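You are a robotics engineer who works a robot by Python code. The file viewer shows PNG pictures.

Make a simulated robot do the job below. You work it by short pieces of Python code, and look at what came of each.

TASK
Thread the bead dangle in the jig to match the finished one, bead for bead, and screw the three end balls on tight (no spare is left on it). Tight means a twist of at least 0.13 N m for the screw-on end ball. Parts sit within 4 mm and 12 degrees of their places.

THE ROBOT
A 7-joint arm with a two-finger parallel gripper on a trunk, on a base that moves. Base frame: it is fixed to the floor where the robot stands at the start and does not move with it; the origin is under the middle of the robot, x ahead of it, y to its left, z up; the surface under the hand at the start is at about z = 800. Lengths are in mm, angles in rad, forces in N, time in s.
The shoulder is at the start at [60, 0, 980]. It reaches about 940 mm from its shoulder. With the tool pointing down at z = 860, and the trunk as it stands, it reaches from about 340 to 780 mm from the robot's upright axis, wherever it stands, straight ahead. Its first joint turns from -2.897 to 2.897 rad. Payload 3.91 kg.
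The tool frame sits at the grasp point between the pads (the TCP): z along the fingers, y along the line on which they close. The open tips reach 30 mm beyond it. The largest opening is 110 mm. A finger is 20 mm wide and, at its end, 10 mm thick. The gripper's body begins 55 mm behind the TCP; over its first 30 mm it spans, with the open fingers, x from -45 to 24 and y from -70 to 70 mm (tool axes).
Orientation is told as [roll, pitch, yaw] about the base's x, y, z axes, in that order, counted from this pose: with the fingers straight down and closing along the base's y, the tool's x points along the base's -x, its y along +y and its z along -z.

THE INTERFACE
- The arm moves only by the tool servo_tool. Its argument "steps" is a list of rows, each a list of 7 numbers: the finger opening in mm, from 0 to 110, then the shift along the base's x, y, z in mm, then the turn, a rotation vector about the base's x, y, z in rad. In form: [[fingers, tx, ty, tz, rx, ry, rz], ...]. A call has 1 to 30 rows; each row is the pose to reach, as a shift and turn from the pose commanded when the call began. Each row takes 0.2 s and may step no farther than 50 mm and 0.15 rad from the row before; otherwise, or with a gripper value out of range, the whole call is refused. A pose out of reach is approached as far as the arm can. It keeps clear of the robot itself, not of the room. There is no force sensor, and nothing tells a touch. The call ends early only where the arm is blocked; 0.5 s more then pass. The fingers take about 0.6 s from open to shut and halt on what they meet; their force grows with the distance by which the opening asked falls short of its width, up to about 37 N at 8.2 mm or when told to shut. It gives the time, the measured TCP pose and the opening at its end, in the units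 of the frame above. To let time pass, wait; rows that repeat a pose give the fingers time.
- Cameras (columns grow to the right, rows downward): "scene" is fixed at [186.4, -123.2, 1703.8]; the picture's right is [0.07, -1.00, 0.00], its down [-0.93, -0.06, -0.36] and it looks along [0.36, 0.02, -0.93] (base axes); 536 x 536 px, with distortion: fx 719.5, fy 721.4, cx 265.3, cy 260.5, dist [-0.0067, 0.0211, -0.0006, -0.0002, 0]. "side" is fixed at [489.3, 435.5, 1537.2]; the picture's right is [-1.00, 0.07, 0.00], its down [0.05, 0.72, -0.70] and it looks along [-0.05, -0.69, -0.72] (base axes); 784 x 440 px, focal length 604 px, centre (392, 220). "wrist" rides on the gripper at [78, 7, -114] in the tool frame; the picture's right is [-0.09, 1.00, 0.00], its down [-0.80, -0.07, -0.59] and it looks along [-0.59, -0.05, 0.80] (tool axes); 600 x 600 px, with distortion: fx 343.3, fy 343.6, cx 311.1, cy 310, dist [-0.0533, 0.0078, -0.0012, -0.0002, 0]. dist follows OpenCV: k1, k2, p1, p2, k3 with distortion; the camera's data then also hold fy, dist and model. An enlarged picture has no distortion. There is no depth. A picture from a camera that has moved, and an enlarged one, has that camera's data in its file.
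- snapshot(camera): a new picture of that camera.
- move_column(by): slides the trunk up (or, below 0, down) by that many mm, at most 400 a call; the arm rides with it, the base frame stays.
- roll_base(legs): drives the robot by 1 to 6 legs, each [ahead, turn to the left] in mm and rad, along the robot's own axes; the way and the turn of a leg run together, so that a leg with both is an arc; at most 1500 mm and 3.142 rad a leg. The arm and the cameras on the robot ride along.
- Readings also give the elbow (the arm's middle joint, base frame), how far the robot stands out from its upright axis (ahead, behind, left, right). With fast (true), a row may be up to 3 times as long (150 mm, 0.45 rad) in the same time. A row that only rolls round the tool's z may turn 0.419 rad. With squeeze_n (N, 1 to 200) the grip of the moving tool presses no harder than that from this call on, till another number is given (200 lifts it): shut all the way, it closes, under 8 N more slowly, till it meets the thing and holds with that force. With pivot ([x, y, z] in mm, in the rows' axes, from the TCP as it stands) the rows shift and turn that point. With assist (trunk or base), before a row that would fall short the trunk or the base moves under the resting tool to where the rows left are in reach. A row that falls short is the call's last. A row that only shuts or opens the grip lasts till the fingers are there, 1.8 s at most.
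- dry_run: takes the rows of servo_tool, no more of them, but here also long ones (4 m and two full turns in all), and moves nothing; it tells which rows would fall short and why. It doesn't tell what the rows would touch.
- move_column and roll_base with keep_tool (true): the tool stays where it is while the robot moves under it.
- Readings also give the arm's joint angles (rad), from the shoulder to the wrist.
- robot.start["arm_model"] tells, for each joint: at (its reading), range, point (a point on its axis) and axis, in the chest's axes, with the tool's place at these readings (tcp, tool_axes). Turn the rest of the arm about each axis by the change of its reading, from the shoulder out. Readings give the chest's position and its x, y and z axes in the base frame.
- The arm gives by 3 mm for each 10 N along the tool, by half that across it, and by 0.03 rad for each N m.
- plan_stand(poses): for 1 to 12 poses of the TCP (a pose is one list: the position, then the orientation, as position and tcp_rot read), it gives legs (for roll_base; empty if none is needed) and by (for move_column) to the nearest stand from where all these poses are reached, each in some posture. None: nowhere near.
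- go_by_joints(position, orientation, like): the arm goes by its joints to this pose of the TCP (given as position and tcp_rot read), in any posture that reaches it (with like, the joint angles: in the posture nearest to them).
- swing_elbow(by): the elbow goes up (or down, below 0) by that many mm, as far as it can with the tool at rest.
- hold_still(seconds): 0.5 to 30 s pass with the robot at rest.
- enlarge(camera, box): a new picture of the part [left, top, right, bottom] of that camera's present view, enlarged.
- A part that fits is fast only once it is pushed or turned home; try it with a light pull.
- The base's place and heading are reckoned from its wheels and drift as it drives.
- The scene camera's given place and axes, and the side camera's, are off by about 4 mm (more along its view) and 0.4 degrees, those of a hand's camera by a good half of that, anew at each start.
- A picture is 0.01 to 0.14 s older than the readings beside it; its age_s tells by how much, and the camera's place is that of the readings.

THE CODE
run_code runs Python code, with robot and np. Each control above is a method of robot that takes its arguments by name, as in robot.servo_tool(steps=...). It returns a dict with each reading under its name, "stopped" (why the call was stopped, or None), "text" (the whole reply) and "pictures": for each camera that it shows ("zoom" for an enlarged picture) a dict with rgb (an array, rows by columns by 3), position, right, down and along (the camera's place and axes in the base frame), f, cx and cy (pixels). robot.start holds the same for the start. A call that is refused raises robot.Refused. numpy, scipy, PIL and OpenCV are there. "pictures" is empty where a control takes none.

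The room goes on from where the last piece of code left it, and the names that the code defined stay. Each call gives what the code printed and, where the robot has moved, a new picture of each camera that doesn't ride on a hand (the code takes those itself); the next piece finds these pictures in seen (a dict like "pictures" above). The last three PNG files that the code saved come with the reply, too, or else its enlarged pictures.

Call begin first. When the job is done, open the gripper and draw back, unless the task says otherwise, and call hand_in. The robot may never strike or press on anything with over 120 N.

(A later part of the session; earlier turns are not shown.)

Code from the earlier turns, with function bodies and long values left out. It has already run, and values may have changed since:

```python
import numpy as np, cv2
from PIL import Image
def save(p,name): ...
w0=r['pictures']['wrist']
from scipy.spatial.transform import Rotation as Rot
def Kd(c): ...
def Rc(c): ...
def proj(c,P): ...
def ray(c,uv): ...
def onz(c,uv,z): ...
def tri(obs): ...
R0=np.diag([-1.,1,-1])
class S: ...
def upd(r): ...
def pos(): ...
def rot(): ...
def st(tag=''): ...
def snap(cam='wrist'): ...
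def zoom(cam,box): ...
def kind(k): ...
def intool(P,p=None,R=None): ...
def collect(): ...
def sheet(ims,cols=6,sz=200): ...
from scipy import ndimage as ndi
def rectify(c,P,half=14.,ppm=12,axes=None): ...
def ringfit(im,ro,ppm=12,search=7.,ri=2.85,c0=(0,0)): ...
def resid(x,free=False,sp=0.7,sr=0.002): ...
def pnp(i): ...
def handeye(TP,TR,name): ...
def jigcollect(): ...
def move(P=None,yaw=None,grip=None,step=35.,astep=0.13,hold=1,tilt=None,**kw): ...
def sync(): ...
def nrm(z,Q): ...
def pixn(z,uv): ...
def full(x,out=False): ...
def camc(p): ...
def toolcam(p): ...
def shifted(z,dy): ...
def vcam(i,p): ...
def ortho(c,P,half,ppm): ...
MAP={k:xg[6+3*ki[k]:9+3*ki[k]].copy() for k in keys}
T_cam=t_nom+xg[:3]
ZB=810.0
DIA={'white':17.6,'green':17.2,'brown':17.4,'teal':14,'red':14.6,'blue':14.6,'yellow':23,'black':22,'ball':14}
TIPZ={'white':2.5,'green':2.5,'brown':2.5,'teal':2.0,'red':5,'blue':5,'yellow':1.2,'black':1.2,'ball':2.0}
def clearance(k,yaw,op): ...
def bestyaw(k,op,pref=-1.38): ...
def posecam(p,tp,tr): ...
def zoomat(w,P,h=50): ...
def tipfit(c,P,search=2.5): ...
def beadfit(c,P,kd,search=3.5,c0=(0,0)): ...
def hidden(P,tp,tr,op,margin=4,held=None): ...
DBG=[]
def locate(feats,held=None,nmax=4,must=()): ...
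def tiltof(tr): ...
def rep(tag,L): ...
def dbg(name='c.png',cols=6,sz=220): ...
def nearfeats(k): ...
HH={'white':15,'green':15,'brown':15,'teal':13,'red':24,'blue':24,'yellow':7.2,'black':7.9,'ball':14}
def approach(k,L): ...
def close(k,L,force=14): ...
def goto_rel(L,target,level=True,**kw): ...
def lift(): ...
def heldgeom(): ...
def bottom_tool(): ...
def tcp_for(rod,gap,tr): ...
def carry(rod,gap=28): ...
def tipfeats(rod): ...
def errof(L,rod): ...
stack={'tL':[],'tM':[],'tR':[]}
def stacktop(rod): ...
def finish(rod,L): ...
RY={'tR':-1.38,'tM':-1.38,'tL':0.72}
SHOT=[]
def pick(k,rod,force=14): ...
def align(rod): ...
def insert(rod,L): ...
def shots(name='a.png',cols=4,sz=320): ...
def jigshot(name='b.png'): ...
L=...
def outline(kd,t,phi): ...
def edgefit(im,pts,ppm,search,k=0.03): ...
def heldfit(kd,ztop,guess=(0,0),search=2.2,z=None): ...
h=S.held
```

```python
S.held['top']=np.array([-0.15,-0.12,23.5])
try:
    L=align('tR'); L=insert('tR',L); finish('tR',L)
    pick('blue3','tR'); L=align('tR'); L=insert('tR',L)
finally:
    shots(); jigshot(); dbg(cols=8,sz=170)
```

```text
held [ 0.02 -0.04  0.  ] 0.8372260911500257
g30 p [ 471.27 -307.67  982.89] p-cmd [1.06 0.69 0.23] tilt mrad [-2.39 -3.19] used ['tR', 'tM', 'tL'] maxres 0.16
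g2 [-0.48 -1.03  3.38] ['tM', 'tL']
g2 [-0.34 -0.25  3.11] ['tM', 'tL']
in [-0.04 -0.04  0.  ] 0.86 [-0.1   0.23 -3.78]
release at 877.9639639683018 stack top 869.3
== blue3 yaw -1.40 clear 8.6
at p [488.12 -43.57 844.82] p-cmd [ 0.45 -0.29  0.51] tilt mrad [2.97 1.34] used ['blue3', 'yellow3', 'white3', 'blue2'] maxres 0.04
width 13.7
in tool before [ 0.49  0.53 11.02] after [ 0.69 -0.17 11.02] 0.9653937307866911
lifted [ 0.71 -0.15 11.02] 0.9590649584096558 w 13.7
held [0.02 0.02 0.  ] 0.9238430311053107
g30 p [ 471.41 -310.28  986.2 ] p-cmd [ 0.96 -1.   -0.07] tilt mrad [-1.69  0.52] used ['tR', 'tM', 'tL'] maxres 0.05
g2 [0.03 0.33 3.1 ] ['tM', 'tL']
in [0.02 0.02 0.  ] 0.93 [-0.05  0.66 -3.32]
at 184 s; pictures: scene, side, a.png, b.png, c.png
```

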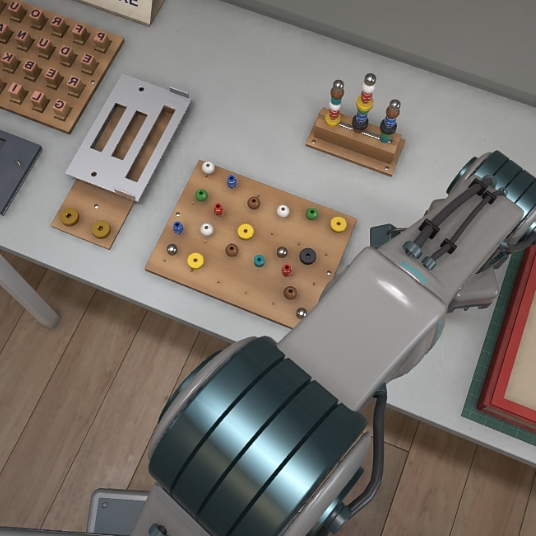

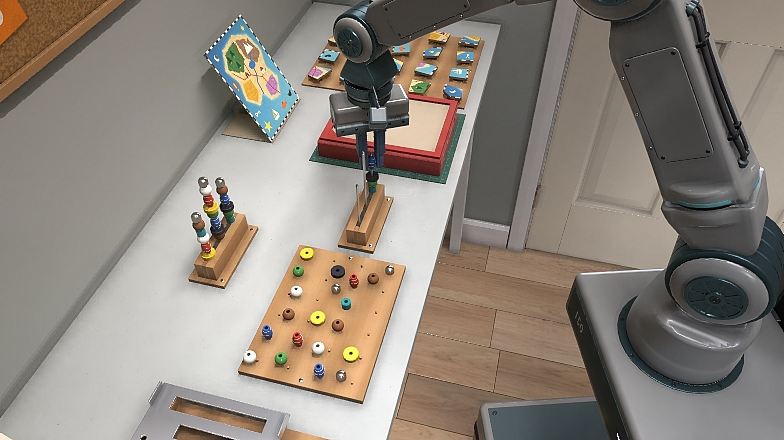

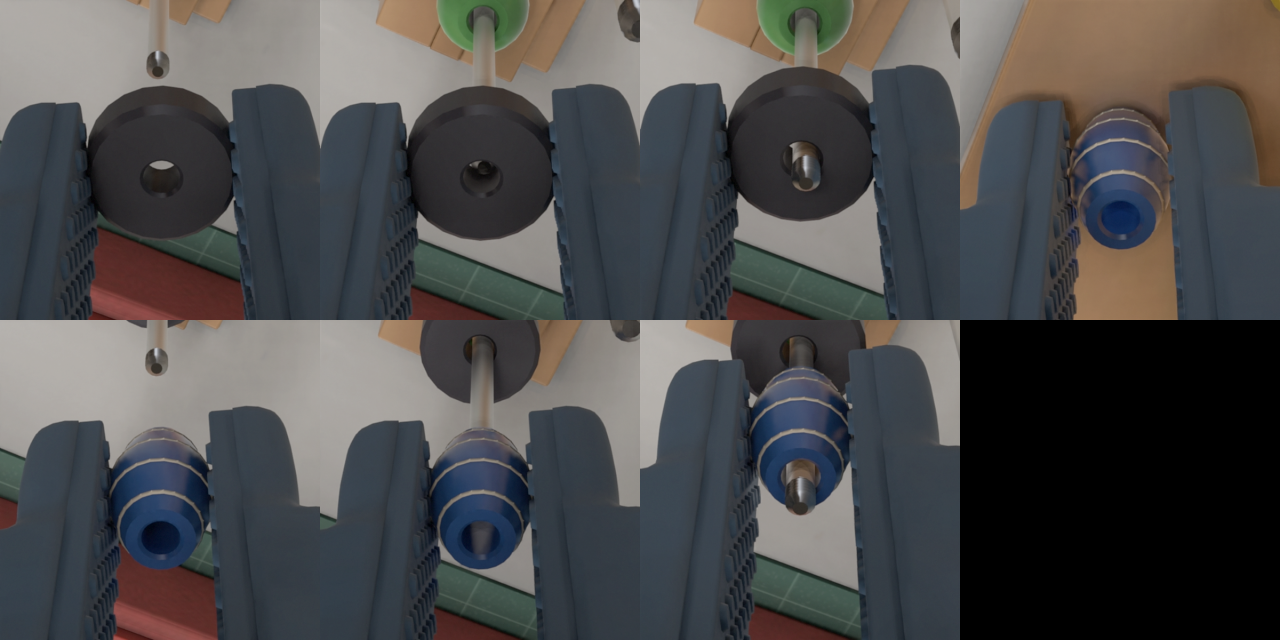

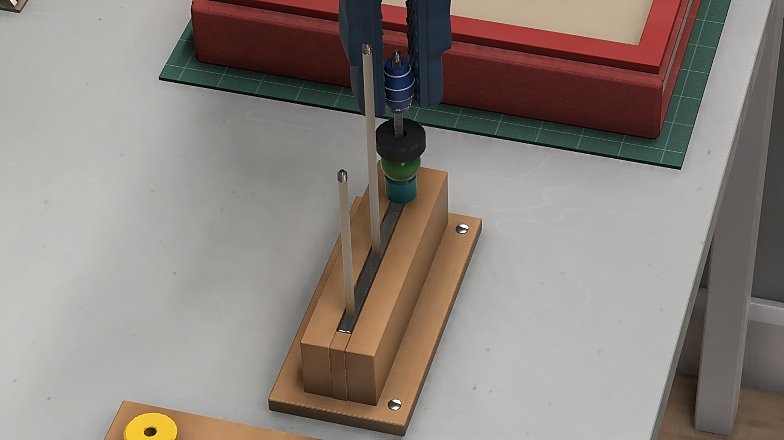

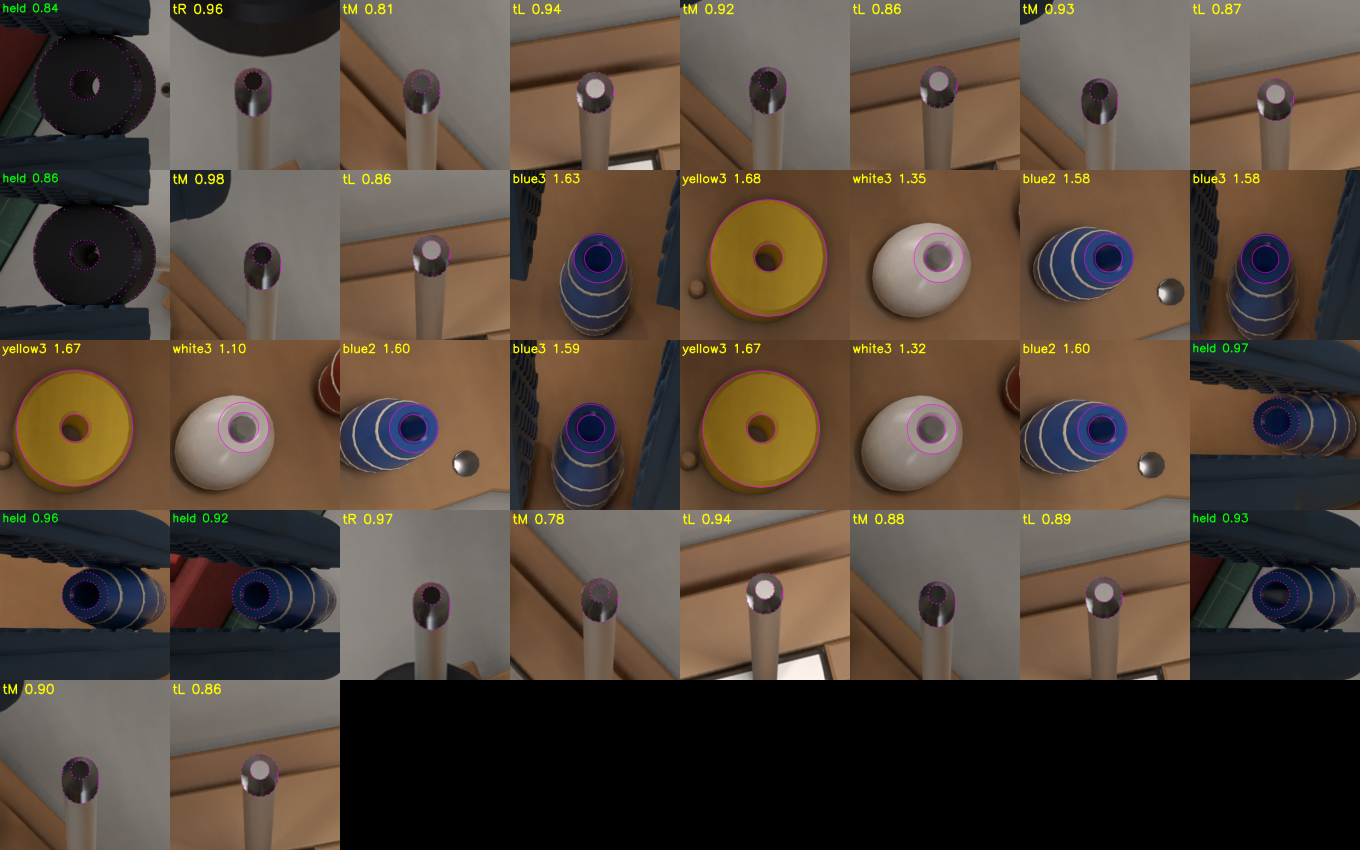

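```python
try:
    finish('tR',L)
    pick('brown3','tR'); L=align('tR'); L=insert('tR',L); finish('tR',L)
    pick('yellow1','tL'); L=align('tL'); L=insert('tL',L)
finally:
    shots(); jigshot(); dbg(cols=9,sz=150)
```

```text
release at 879.1999999999999 stack top 877.1999999999999
== brown3 yaw -0.20 clear 5.5
Traceback (most recent call last):
  File "code32", line 7, in <module>
    shots(); jigshot(); dbg(cols=9,sz=150)
    ~~~~~^^
  File "code28", line 52, in shots
    Image.fromarray(sheet([np.clip((s/255.)**0.7*255,0,255).astype(np.uint8) for s in SHOT],cols=cols,sz=sz)).save(name); SHOT.clear()
    ~~~~~~~~~~~~~~~~~~~~~~~~~~~~~~~~~~~~~~~~~~~~~~~~~~~~~~~~~~~~~~~~~~~~~~~~~~~~~~~~~~~~~~~~~~~~~~~~~~~~~~~~~~~~~~^^^^^^
ValueError: cannot write empty image
at 192 s; pictures: scene, side
```

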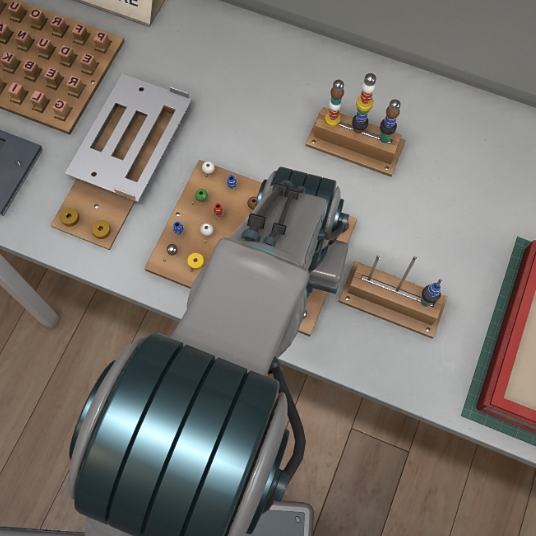

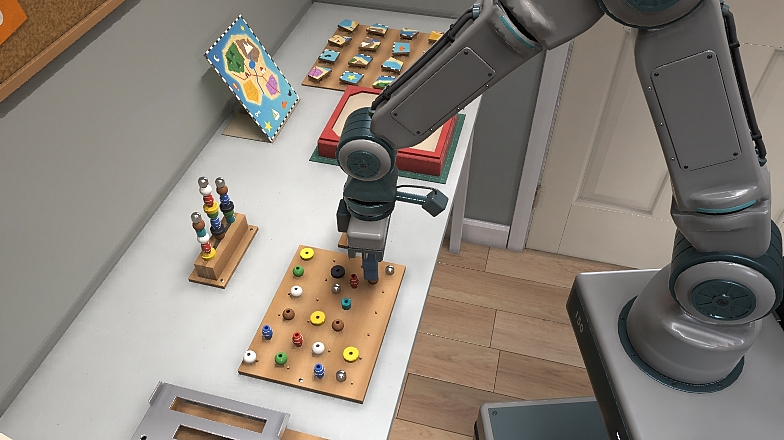

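```python
def shots(name='a.png',cols=4,sz=320):
    if SHOT: Image.fromarray(sheet([np.clip((s/255.)**0.7*255,0,255).astype(np.uint8) for s in SHOT],cols=cols,sz=sz)).save(name)
    SHOT.clear()
POSTS=[(494.5,-236.5,933),(482.4,-272.5,967),(470,-308.5,933),(724,-182,933),(712,-218,967),(700,-254,933)]
BOX=[((-50,30),(-78,78),(-110,-55)),((-62,62),(-62,62),(-250,-105)),((40,118),(-22,36),(-170,-88))]
def handclear(P,yaw):
    tr=Rot.from_euler('z',yaw).as_matrix()@R0; best=999
    for x,y,zt in POSTS:
        Q=(np.c_[np.full(40,x),np.full(40,y),np.linspace(840,zt,40)]-P)@tr
        for b in BOX:
            b=np.array(b); d=np.maximum(np.maximum(b[:,0]-Q,Q-b[:,1]),0); best=min(best,np.linalg.norm(d,axis=1).min())
    return best
def bestyaw(k,op,pref=-1.38):
    ys=np.arange(-2.3,1.5,0.05); c=np.array([clearance(k,y,op) for y in ys]); hc=np.array([handclear(np.r_[MAP[k][:2],841],y) for y in ys])
    i=np.argmax(np.minimum(c,5)-0.5*abs(ys-pref)-np.maximum(25-hc,0)*0.5); print('hand clearance %.0f'%hc[i]); assert hc[i]>12
    return float(ys[i]),float(c[i])
print(handclear(np.r_[MAP['brown3'][:2],841],S.yaw))
for k,r_ in [('brown3','tR'),('yellow1','tL'),('red2','tL'),('white2','tL'),('teal2','tL'),('brown2','tL'),('black1','tM'),('green1','tM')]: print(k,bestyaw(k,DIA[kind(k)]+8,RY[r_]))
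DBG.clear(); L=locate(nearfeats('brown3')); rep('hover',L); print(L['res']); save(L['w'],'a.png'); dbg()
```

```text
15.401844936403265
hand clearance 17
brown3 (-0.15000000000000746, 4.73581523580122)
hand clearance 25
yellow1 (-2.25, 16.20635780042811)
hand clearance 28
red2 (-0.050000000000007816, 5.403801654241663)
hand clearance 65
white2 (0.04999999999999183, 5.548727388694451)
hand clearance 25
teal2 (1.2999999999999874, 6.558524527246963)
hand clearance 99
brown2 (0.14999999999999147, 5.228561200111352)
hand clearance 25
black1 (-1.7500000000000018, 4.055835413248903)
hand clearance 31
green1 (-1.400000000000003, 13.100702889850167)
hover p [ 476.84 -138.15  871.43] p-cmd [-0.53 -0.42  1.43] tilt mrad [4.74 5.14] used ['brown3'] maxres 0.02
[0.02 0.01]
at 192 s; pictures: a.png, c.png
```

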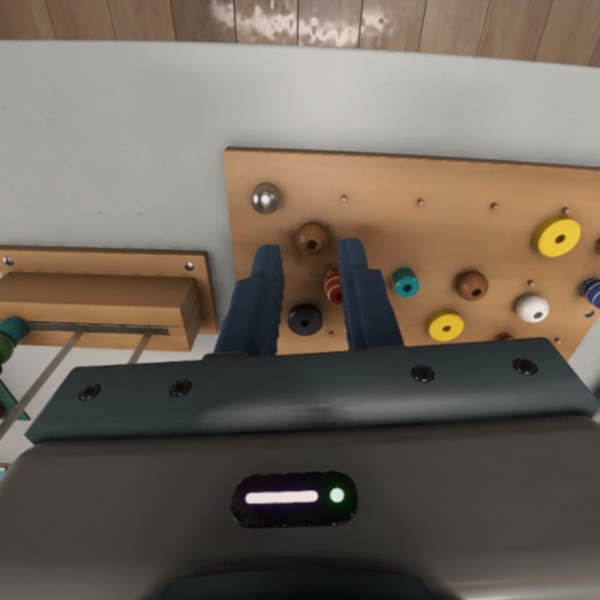

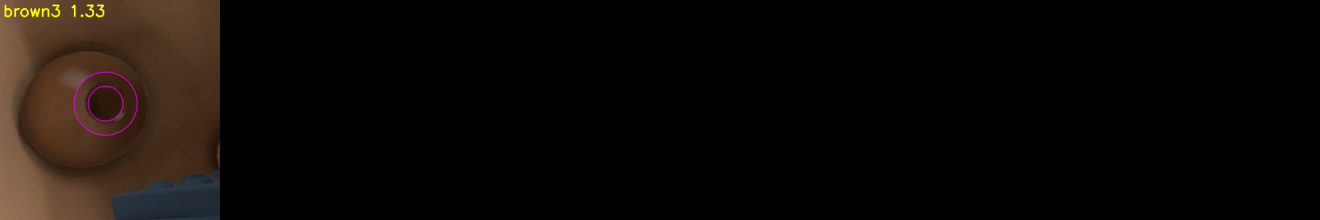

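```python
def hidden(P,tp,tr,op,margin=4,held=None):
    Q=(P-tp)@tr; ts=np.linspace(0.3,1,140)[:,None]; Ln=T_cam+(Q-T_cam)*ts
    x,y,z=Ln.T; y=abs(y); mg=margin*0.7
    h=((abs(x)<10+mg)&(y>op/2-mg)&(y<op/2+np.where(z>12,10,17)+mg)&(z<30+mg)).any()
    u,v=proj(toolcam(w0),Q); h|=v>367-(u-70)*0.06-8-margin*1.5
    if held is not None:
        c,r_,hh=held; h|=((np.hypot(Ln[:,0]-c[0],Ln[:,1]-c[1])<r_+margin*.6)&(z>c[2])&(z<c[2]+hh)).any()
    return h
def pick(k,rod,force=14,resume=False):
    kd=kind(k); op=DIA[kd]+8; yw,cl=bestyaw(k,op,pref=RY[rod]); print('==',k,'yaw %.2f clear %.1f'%(yw,cl)); assert cl>1.5
    if not resume:
        assert S.cp[2]>1000
        move([*MAP[k][:2],S.cp[2]],yaw=yw,grip=op,hold=0)
    move([*MAP[k][:2],870],yaw=yw,step=30,hold=2); L=locate(nearfeats(k),must=(k,))
    assert k in L['used'] and np.abs(L['res']).max()<0.5,(L['used'],L['res'])
    zt=ZB+TIPZ[kd]+29.8
    goto_rel(L,[*MAP[k][:2],868],hold=0)
    move(S.cp+[0,0,zt+4-868],step=10,hold=2); L=locate(nearfeats(k),must=(k,))
    goto_rel(L,[*MAP[k][:2],zt],step=2.5,hold=2,level=False); L=locate(nearfeats(k),must=(k,))
    e=np.r_[MAP[k][:2],zt]-L['p']
    if np.abs(e).max()>0.6:
        move(S.cp+0.7*e,hold=2); L=locate(nearfeats(k),must=(k,))
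    rep('at',L); assert np.abs(L['res']).max()<0.6
    Q0=(MAP[k]-L['p'])@L['R']; Q=close(k,L,force); SHOT.append(S.hz['rgb'])
    assert abs(S.last['gripper_width']-DIA[kd]+0.7)<1.3
    assert abs(Q[0]-Q0[0])<1.0 and abs(Q[1])<0.7
    lift(); h=S.held
    assert np.abs(h['top']-Q).max()<0.7
    h['top']=np.array([np.median([Q0[0],Q[0],h['top'][0]]),np.median([-.12,Q[1],h['top'][1]]),Q0[2]])
def guarded(f):
    import traceback
    try: f()
    except Exception: traceback.print_exc()
    shots(); jigshot(); dbg(cols=9,sz=150)
def job():
    global L
    pick('brown3','tR',resume=True); L=align('tR'); L=insert('tR',L); finish('tR',L)
    pick('yellow1','tL'); L=align('tL'); L=insert('tL',L)
guarded(job)
```

```text
hand clearance 17
== brown3 yaw -0.15 clear 4.7
at p [ 477.96 -137.41  842.14] p-cmd [0.7  0.52 0.71] tilt mrad [-0.86  5.56] used [] maxres None
Traceback (most recent call last):
  File "code34", line 33, in guarded
    try: f()
         ~^^
  File "code34", line 38, in job
    pick('brown3','tR',resume=True); L=align('tR'); L=insert('tR',L); finish('tR',L)
    ~~~~^^^^^^^^^^^^^^^^^^^^^^^^^^^
  File "code34", line 24, in pick
    rep('at',L); assert np.abs(L['res']).max()<0.6
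                        ~~~~~~~~~~~~~~~~~~~~^^
ValueError: zero-size array to reduction operation maximum which has no identity
at 196 s; pictures: scene, side, b.png, c.png
```

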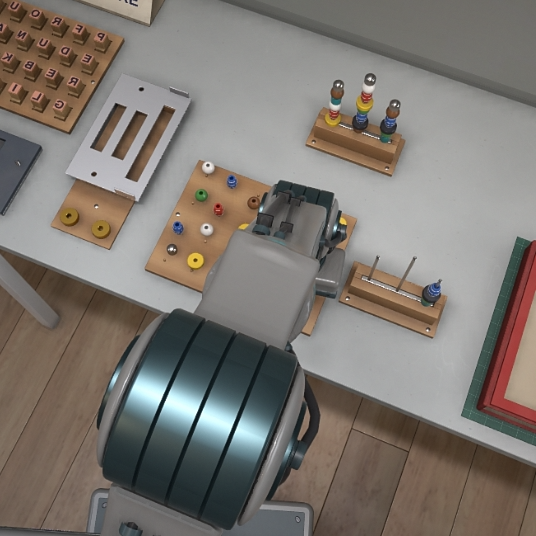

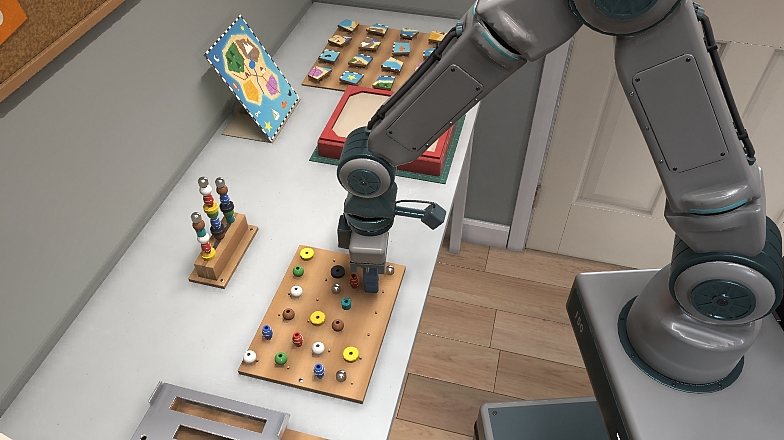

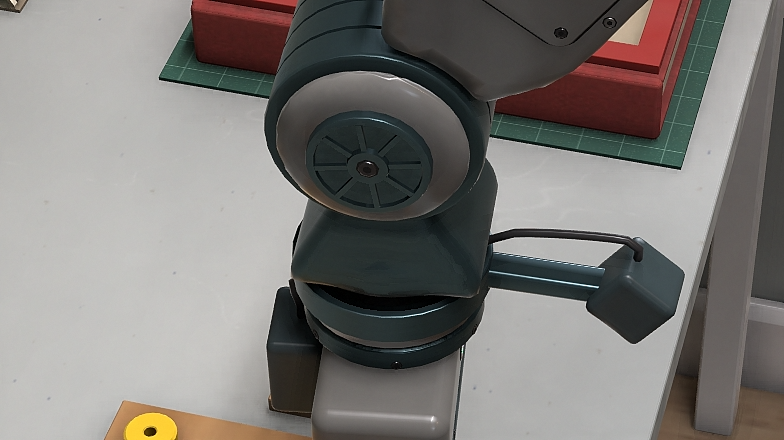

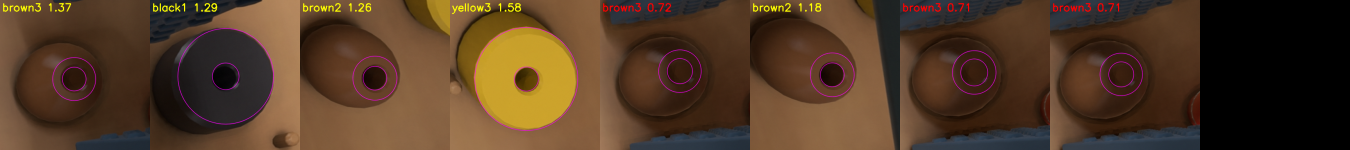

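```python
Q,s=heldfit('brown',842.1-MAP['brown3'][2]); print(Q,s,(MAP['brown3']-pos())@(rot().as_matrix()@R0))
SHOT.append(S.hz['rgb']); shots(cols=1,sz=600); DBG[-1]=np.clip(DBG[-1]*2.,0,255).astype(np.uint8); dbg(cols=1,sz=500)
```

```text
[ 0.5  -0.1  17.22] 0.793544509472697 [ 1.14 -1.33 18.21]
at 196 s; pictures: a.png, c.png
```

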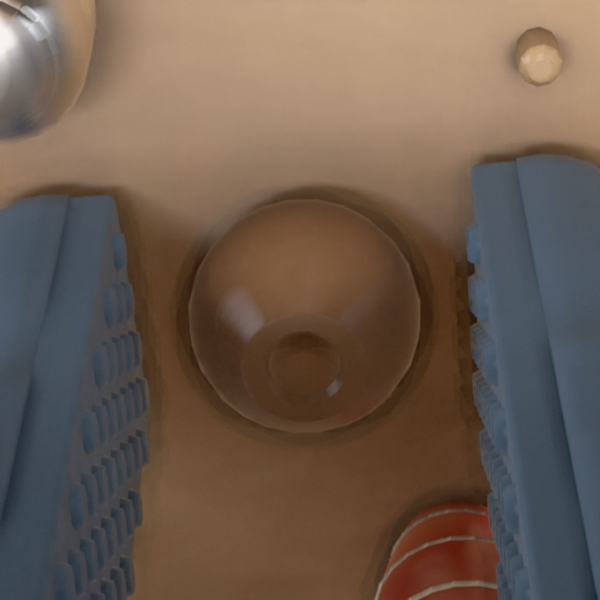

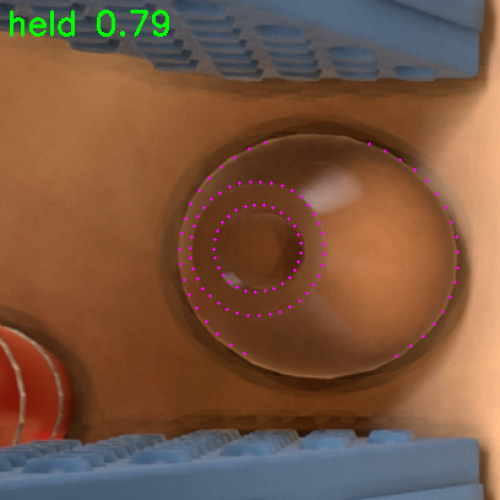

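```python
_ringbead=beadfit
def beadfit(c,P,kd,search=3.5,c0=(0,0)):
    Q,s,im=_ringbead(c,P,kd,search,c0)
    if s>1.2 or kd in('red','blue'): return Q,s,im
    d=c['position']-P; pts=outline(kd,np.hypot(d[0],d[1])/abs(d[2]),np.arctan2(d[1],d[0]))
    im=rectify(c,P,half=18); x,y,s=edgefit(im,pts,12,2.5)
    return np.array(P)+[x,y,0],s+0.5,im
def grab(k,L,force=14):
    kd=kind(k); Q0=(MAP[k]-L['p'])@L['R']; Q=close(k,L,force); SHOT.append(S.hz['rgb'])
    assert abs(S.last['gripper_width']-DIA[kd]+0.7)<1.3
    assert abs(Q[0]-Q0[0])<1.0 and abs(Q[1])<0.7
    lift(); h=S.held
    assert np.abs(h['top']-Q).max()<0.7
    h['top']=np.array([np.median([Q0[0],Q[0],h['top'][0]]),np.median([-.12,Q[1],h['top'][1]]),Q0[2]])
def job():
    global L
    L=locate(nearfeats('brown3'),must=('brown3',)); rep('at',L); assert 'brown3' in L['used']
    grab('brown3',L); L=align('tR'); L=insert('tR',L); finish('tR',L)
    pick('yellow1','tL'); L=align('tL'); L=insert('tL',L)
guarded(job)
```

```text
at p [ 477.81 -137.68  842.09] p-cmd [0.55 0.26 0.66] tilt mrad [-0.85  5.56] used ['brown3'] maxres 0.01
width 15.9
in tool before [ 0.52 -0.14 17.21] after [ 0.24 -0.24 17.21] 0.8220428993982649
lifted [ 0.38 -0.1  17.21] 0.8980026417658566 w 15.9
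held [ 0.02 -0.04  0.  ] 0.9400911895076891
g30 p [ 471.01 -308.84  984.31] p-cmd [0.64 0.15 0.85] tilt mrad [ 3.07 -0.02] used ['tR', 'tM', 'tL'] maxres 0.08
g2 [-0.35 -0.05  1.66] ['tM', 'tL']
in [0.02 0.02 0.  ] 0.95 [-0.19 -0.23 -3.62]
release at 903.1999999999999 stack top 901.1999999999999
hand clearance 25
== yellow1 yaw -2.25 clear 16.2
at p [ 579.18 -197.36  841.98] p-cmd [ 0.29 -0.35  0.44] tilt mrad [-7.45 -3.97] used ['yellow1', 'green1', 'black1', 'white2'] maxres 0.3
width 20.2
in tool before [ 0.01 -0.11 24.88] after [-0.57 -0.27 24.88] 0.8938176943824097
lifted [-0.37 -0.25 24.88] 0.8863910425785846 w 20.4
held [0.02 0.08 0.  ] 0.8731628085627305
g30 p [ 492.72 -237.98  984.92] p-cmd [-1.35 -1.32  1.62] tilt mrad [-4.39 12.33] used ['tL', 'tM', 'tR'] maxres 0.1
g2 [0.18 0.35 1.99] ['tM', 'tR']
in [0.02 0.26 0.  ] 0.88 [ 0.69  0.22 -3.74]
at 240 s; pictures: scene, side, a.png, b.png, c.png
```

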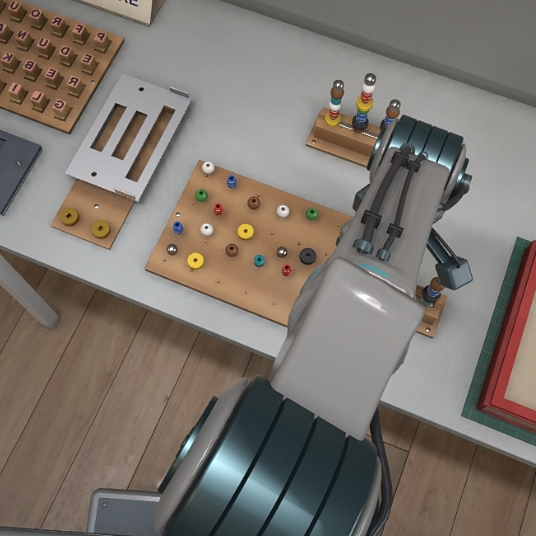

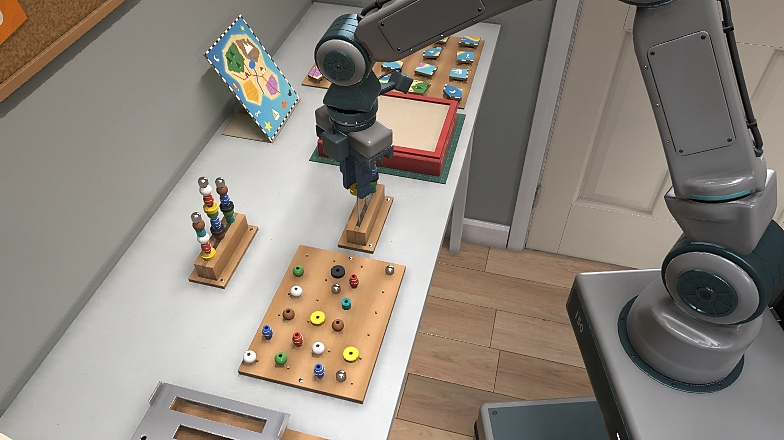

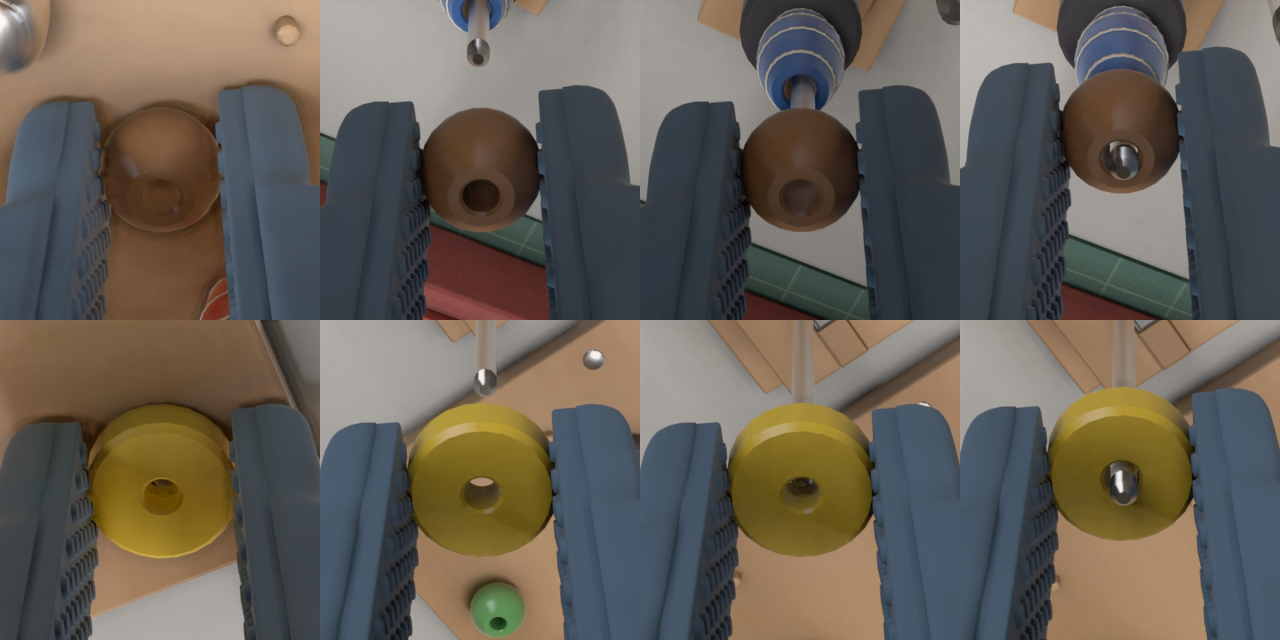

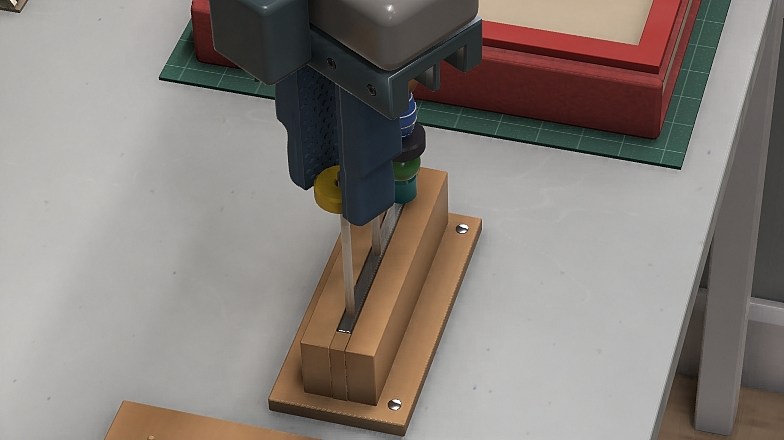

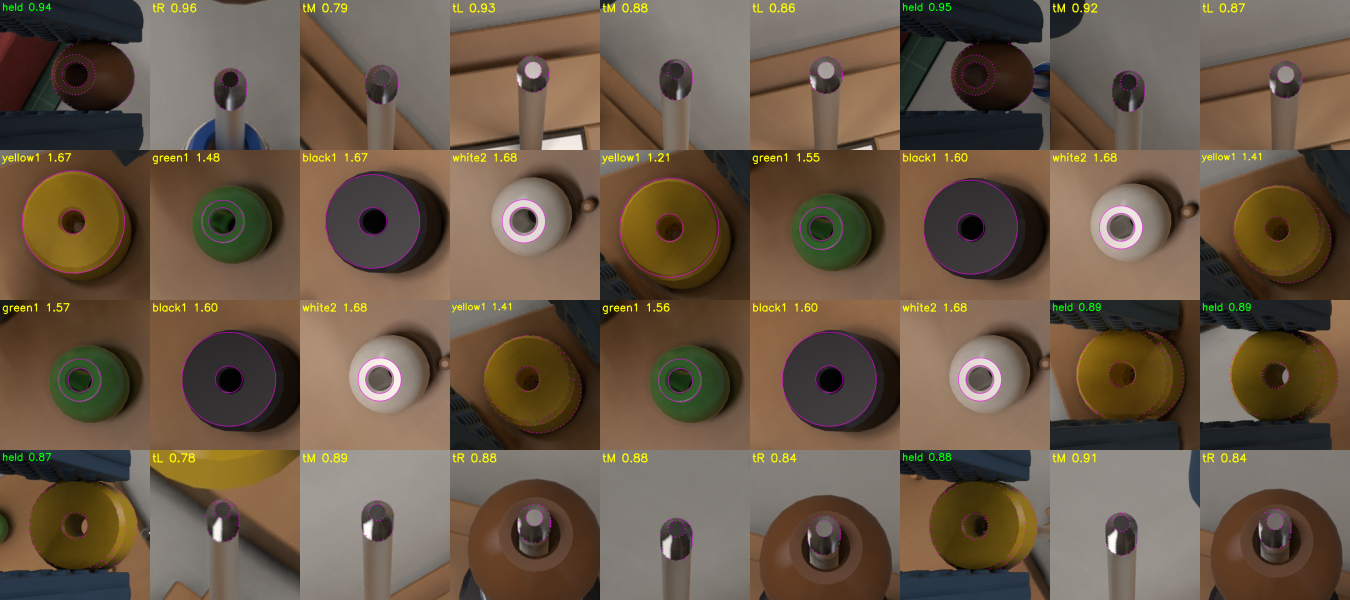

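```python
def thread(k,rod):
    global L
    pick(k,rod); L=align(rod); L=insert(rod,L); finish(rod,L)
def job():
    finish('tL',L); thread('red2','tL'); thread('white2','tL')
guarded(job)
```

```text
release at 877.2872649685638 stack top 841.3
hand clearance 28
== red2 yaw -0.05 clear 5.4
at p [ 505.67 -131.3   845.04] p-cmd [-0.56 -0.08  1.04] tilt mrad [-2.86  1.51] used ['brown2'] maxres 0.02
width 12.9
in tool before [-0.57 -0.03 11.17] after [-0.67 -0.13 11.17] 0.9425265489565475
lifted [-0.65 -0.05 11.17] 0.9264200417623838 w 12.9
held [-0.04 -0.04  0.  ] 0.9393913436460195
g30 p [ 493.02 -238.06  986.02] p-cmd [-0.89 -1.25 -0.37] tilt mrad [-5.44  3.57] used ['tL', 'tM', 'tR'] maxres 0.11
g2 [0.1  0.72 2.86] ['tM', 'tR']
g2 [0.25 0.64 2.3 ] ['tM', 'tR']
in [-0.04 -0.04  0.  ] 0.93 [ 0.89 -0.22 -2.76]
release at 874.1971035417273 stack top 848.5
hand clearance 65
== white2 yaw 0.05 clear 5.5
at p [ 592.34 -121.64  842.51] p-cmd [-0.36 -0.18  0.9 ] tilt mrad [3.3  2.65] used ['white2', 'yellow2', 'black1', 'teal2'] maxres 0.15
width 16.7
in tool before [ 0.23  0.2  17.59] after [ 0.13 -0.14 17.59] 0.8768209220235925
lifted [ 0.09 -0.18 17.59] 0.8855860814386659 w 16.7
held [0.02 0.02 0.  ] 0.9297326692096234
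g30 p [ 494.56 -235.85  984.36] p-cmd [-0.01  0.52  0.54] tilt mrad [-2.26  0.87] used ['tL', 'tM', 'tR'] maxres 0.08
g2 [-0.31 -0.47  2.16] ['tM', 'tR']
in [-0.04 -0.04  0.  ] 0.9 [ 0.04 -0.55 -2.84]
release at 876.769513791233 stack top 872.5
at 296 s; pictures: scene, side, a.png, b.png, c.png
```

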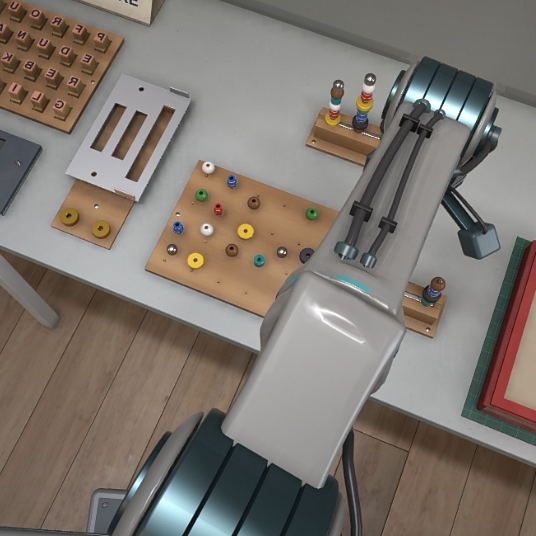

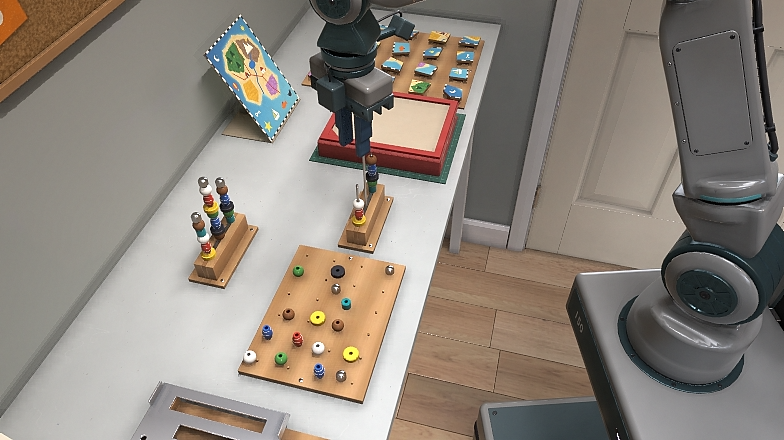

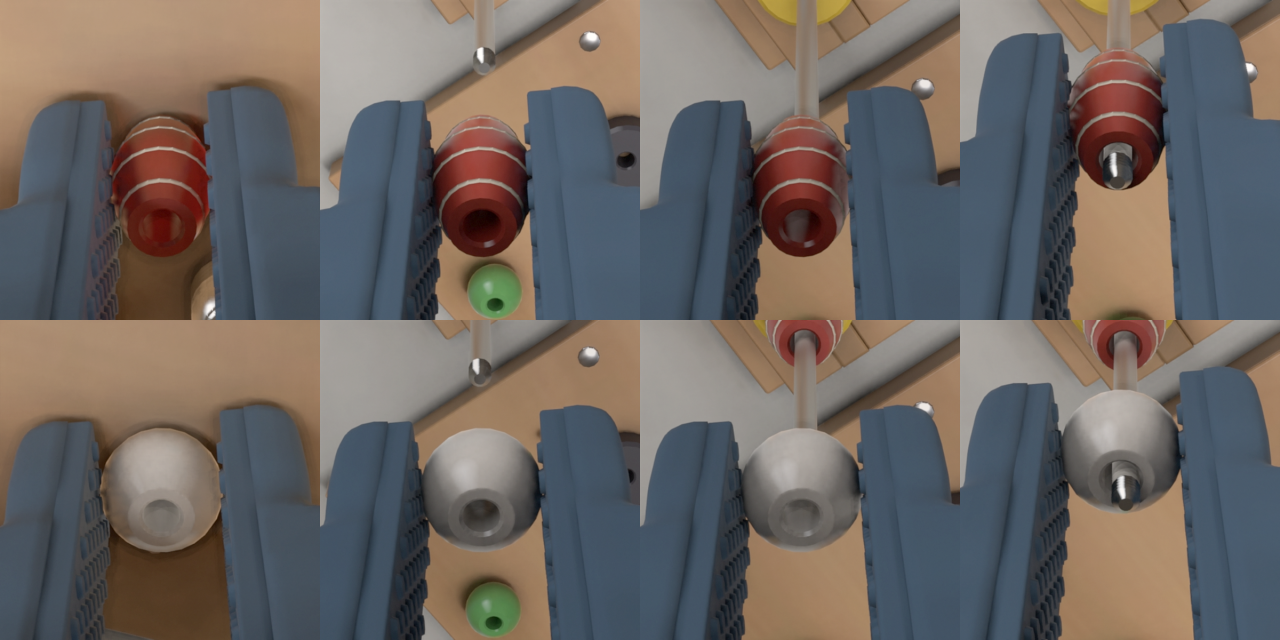

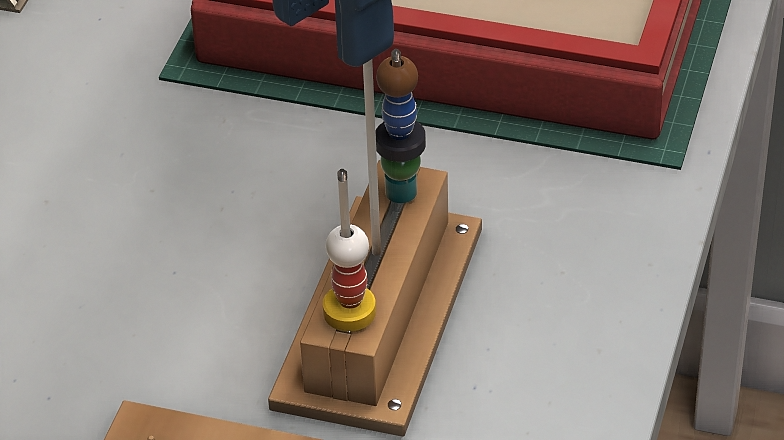

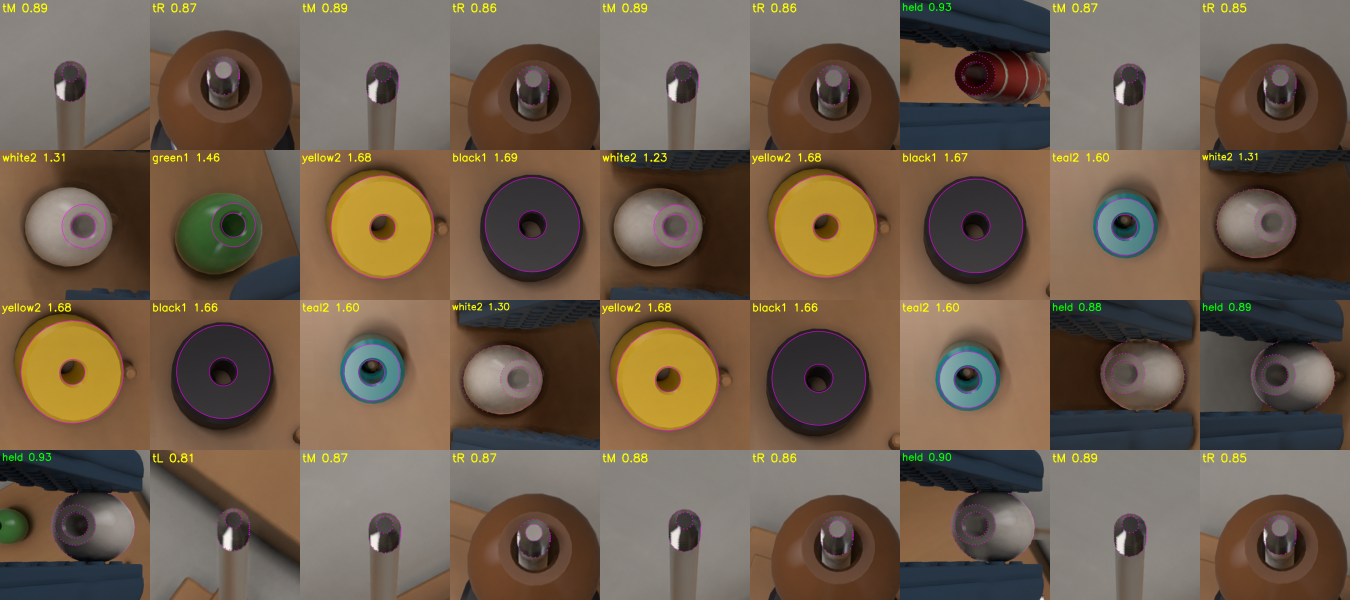

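```python
def finish(rod,L):
    h=S.held; zb=(L['p']+L['R']@bottom_tool())[2]+S.cp[2]-L['cmd'][2]
    below=29.8-bottom_tool()[2]
    zt=max(stacktop(rod)+2.0+max(below,0),MAP['tM'][2]+(15 if rod=='tM' else 9)-85+below)
    if zb>zt: move(S.cp+[0,0,zt-zb],step=5,hold=1)
    print('release at %.1f, stack top %.1f'%(min(zt,zb),stacktop(rod)))
    move(grip=DIA[h['kd']]+7,hold=4)
    stack[rod].append(h['kd']); S.held=None
    move([S.cp[0],S.cp[1],1020],step=20,hold=1)
def job():
    thread('teal2','tL'); thread('brown2','tL')
guarded(job); print(stack)
```

```text
hand clearance 25
== teal2 yaw 1.30 clear 6.6
at p [518.73 -93.69 842.4 ] p-cmd [0.06 0.13 1.37] tilt mrad [-1.21  7.91] used ['teal2', 'black1', 'brown1', 'green1'] maxres 0.11
width 13.3
in tool before [ 0.73 -0.06 19.55] after [ 0.57 -0.16 19.55] 0.9698474545141993
lifted [ 0.59 -0.14 19.55] 0.9528618392436433 w 13.3
held [0.02 0.02 0.  ] 0.9521615548783403
g30 p [ 495.66 -236.13  982.84] p-cmd [ 0.71 -0.04 -0.94] tilt mrad [2.62 4.06] used ['tL', 'tM', 'tR'] maxres 0.07
g2 [-0.66  0.68  3.51] ['tM', 'tR']
g2 [-0.8  -0.46  3.59] ['tM', 'tR']
g2 [-0.29  0.02  3.99] ['tM', 'tR']
in [0.08 0.14 0.  ] 0.95 [ 0.74 -0.12 -2.86]
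release at 889.5, stack top 887.5
hand clearance 99
== brown2 yaw 0.15 clear 5.2
at p [530.51 -57.78 841.85] p-cmd [-0.1   0.2   0.71] tilt mrad [ 6.78 -0.17] used ['brown2', 'yellow3', 'black1'] maxres 0.04
width 15.2
in tool before [-0.78  0.35 17.03] after [-1.6  -0.23 17.03] 0.8328256060703617
Traceback (most recent call last):
  File "code34", line 33, in guarded
    try: f()
         ~^^
  File "code38", line 12, in job
    thread('teal2','tL'); thread('brown2','tL')
                          ~~~~~~^^^^^^^^^^^^^^^
  File "code37", line 4, in thread
    pick(k,rod); L=align(rod); L=insert(rod,L); finish(rod,L)
    ~~~~^^^^^^^
  File "code34", line 26, in pick
    assert abs(S.last['gripper_width']-DIA[kd]+0.7)<1.3
           ^^^^^^^^^^^^^^^^^^^^^^^^^^^^^^^^^^^^^^^^^^^^
AssertionError
{'tL': ['yellow', 'red', 'white', 'teal'], 'tM': [], 'tR': ['teal', 'green', 'black', 'blue', 'brown']}
at 330 s; pictures: scene, side, a.png, b.png, c.png
```

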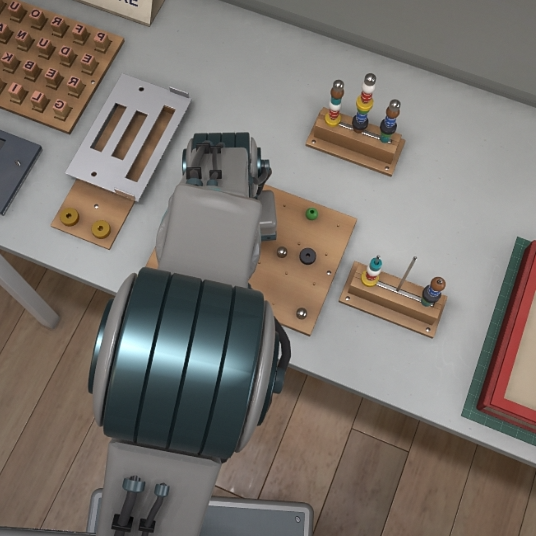

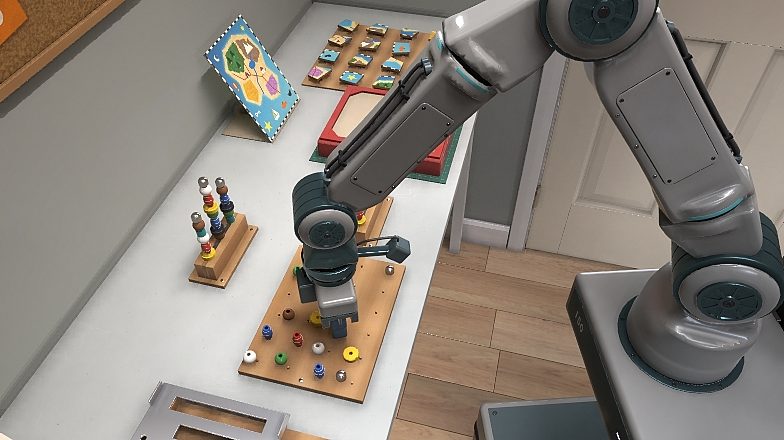

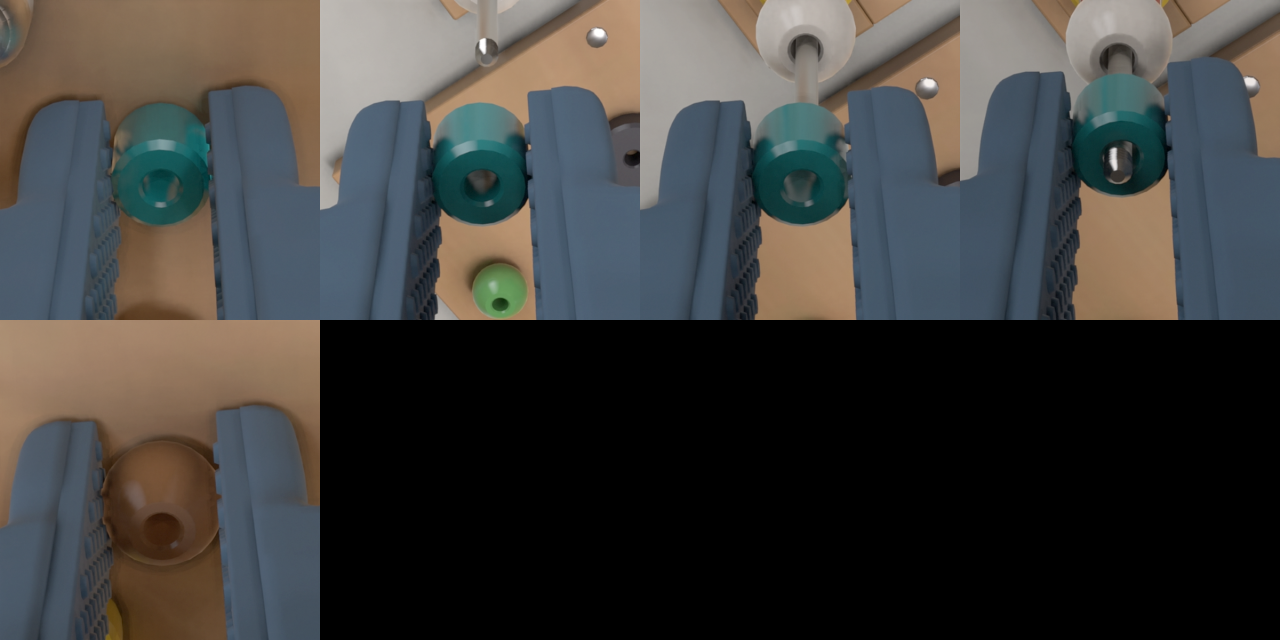

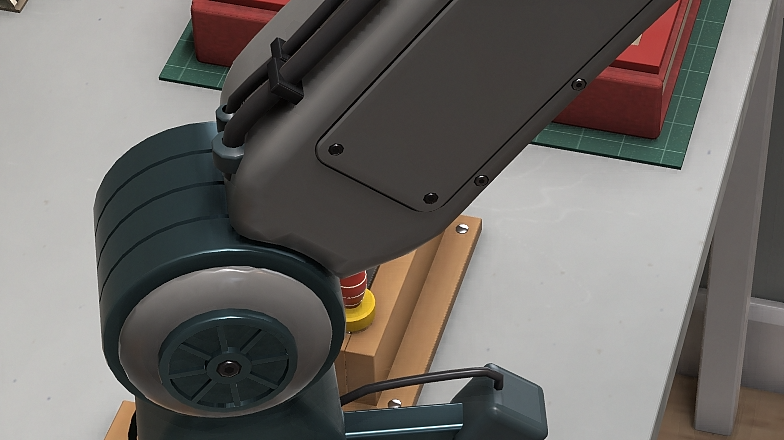

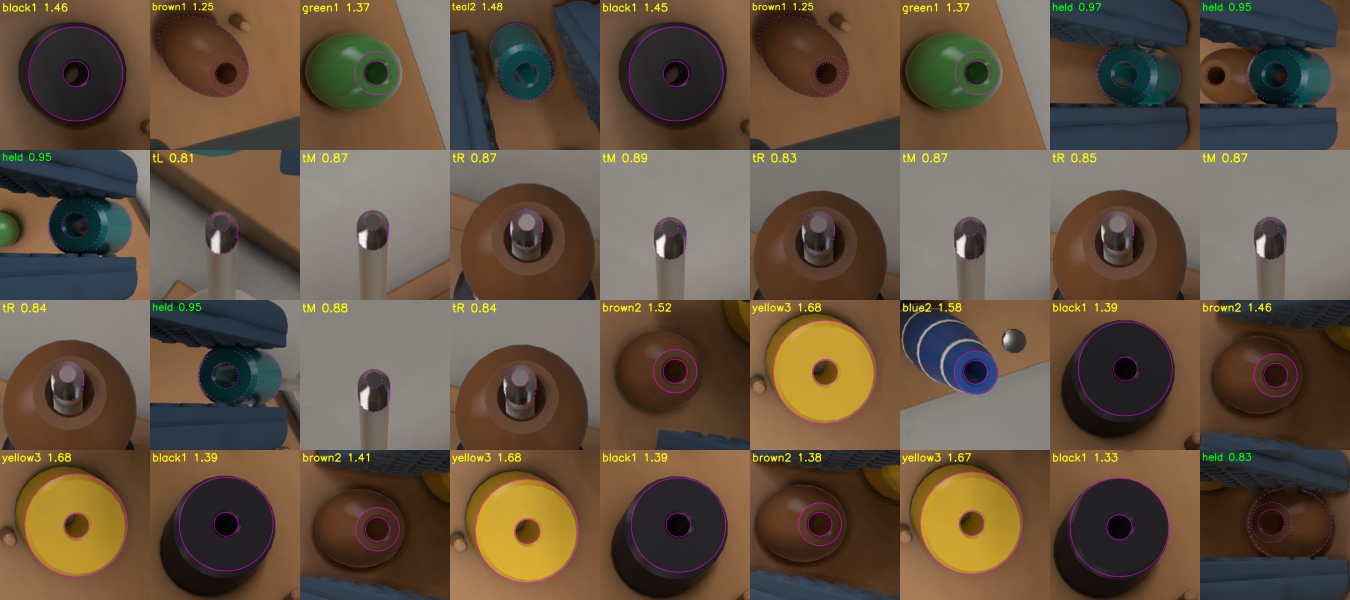

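```python
lift(); h=S.held
move([S.cp[0],S.cp[1],1020],hold=0); move([520,-240,1020],yaw=0.72,hold=2)
Q,s=heldfit('brown',h['top'][2],h['top'][:2]); print(Q,s)
def tiltcheck():
    h=S.held; kd=h['kd']; P=h['top']; d=T_cam-P; pts=outline(kd,np.hypot(d[0],d[1])/-d[2],np.arctan2(d[1],d[0])); out=[]
    for part in (pts[:70],pts[70:]):
        part=part[abs(part[:,1])<DIA[kd]/2-1.3]; im=rectify(S.hz,P,half=17); out.append(edgefit(im,part,12,1.5)); DBG.append(np.clip(im*1.8,0,255).astype(np.uint8))
    return np.array(out)
print(tiltcheck()); dbg(cols=3,sz=408)
```

```text
lifted [-1.76 -0.15 17.03] 0.8811887603675863 w 15.2
[-1.74 -0.25 17.03] 0.9248993974655444
[[ 0.   -0.06  0.89]
 [-0.06 -0.18  1.  ]]
at 334 s; pictures: scene, side, c.png
```

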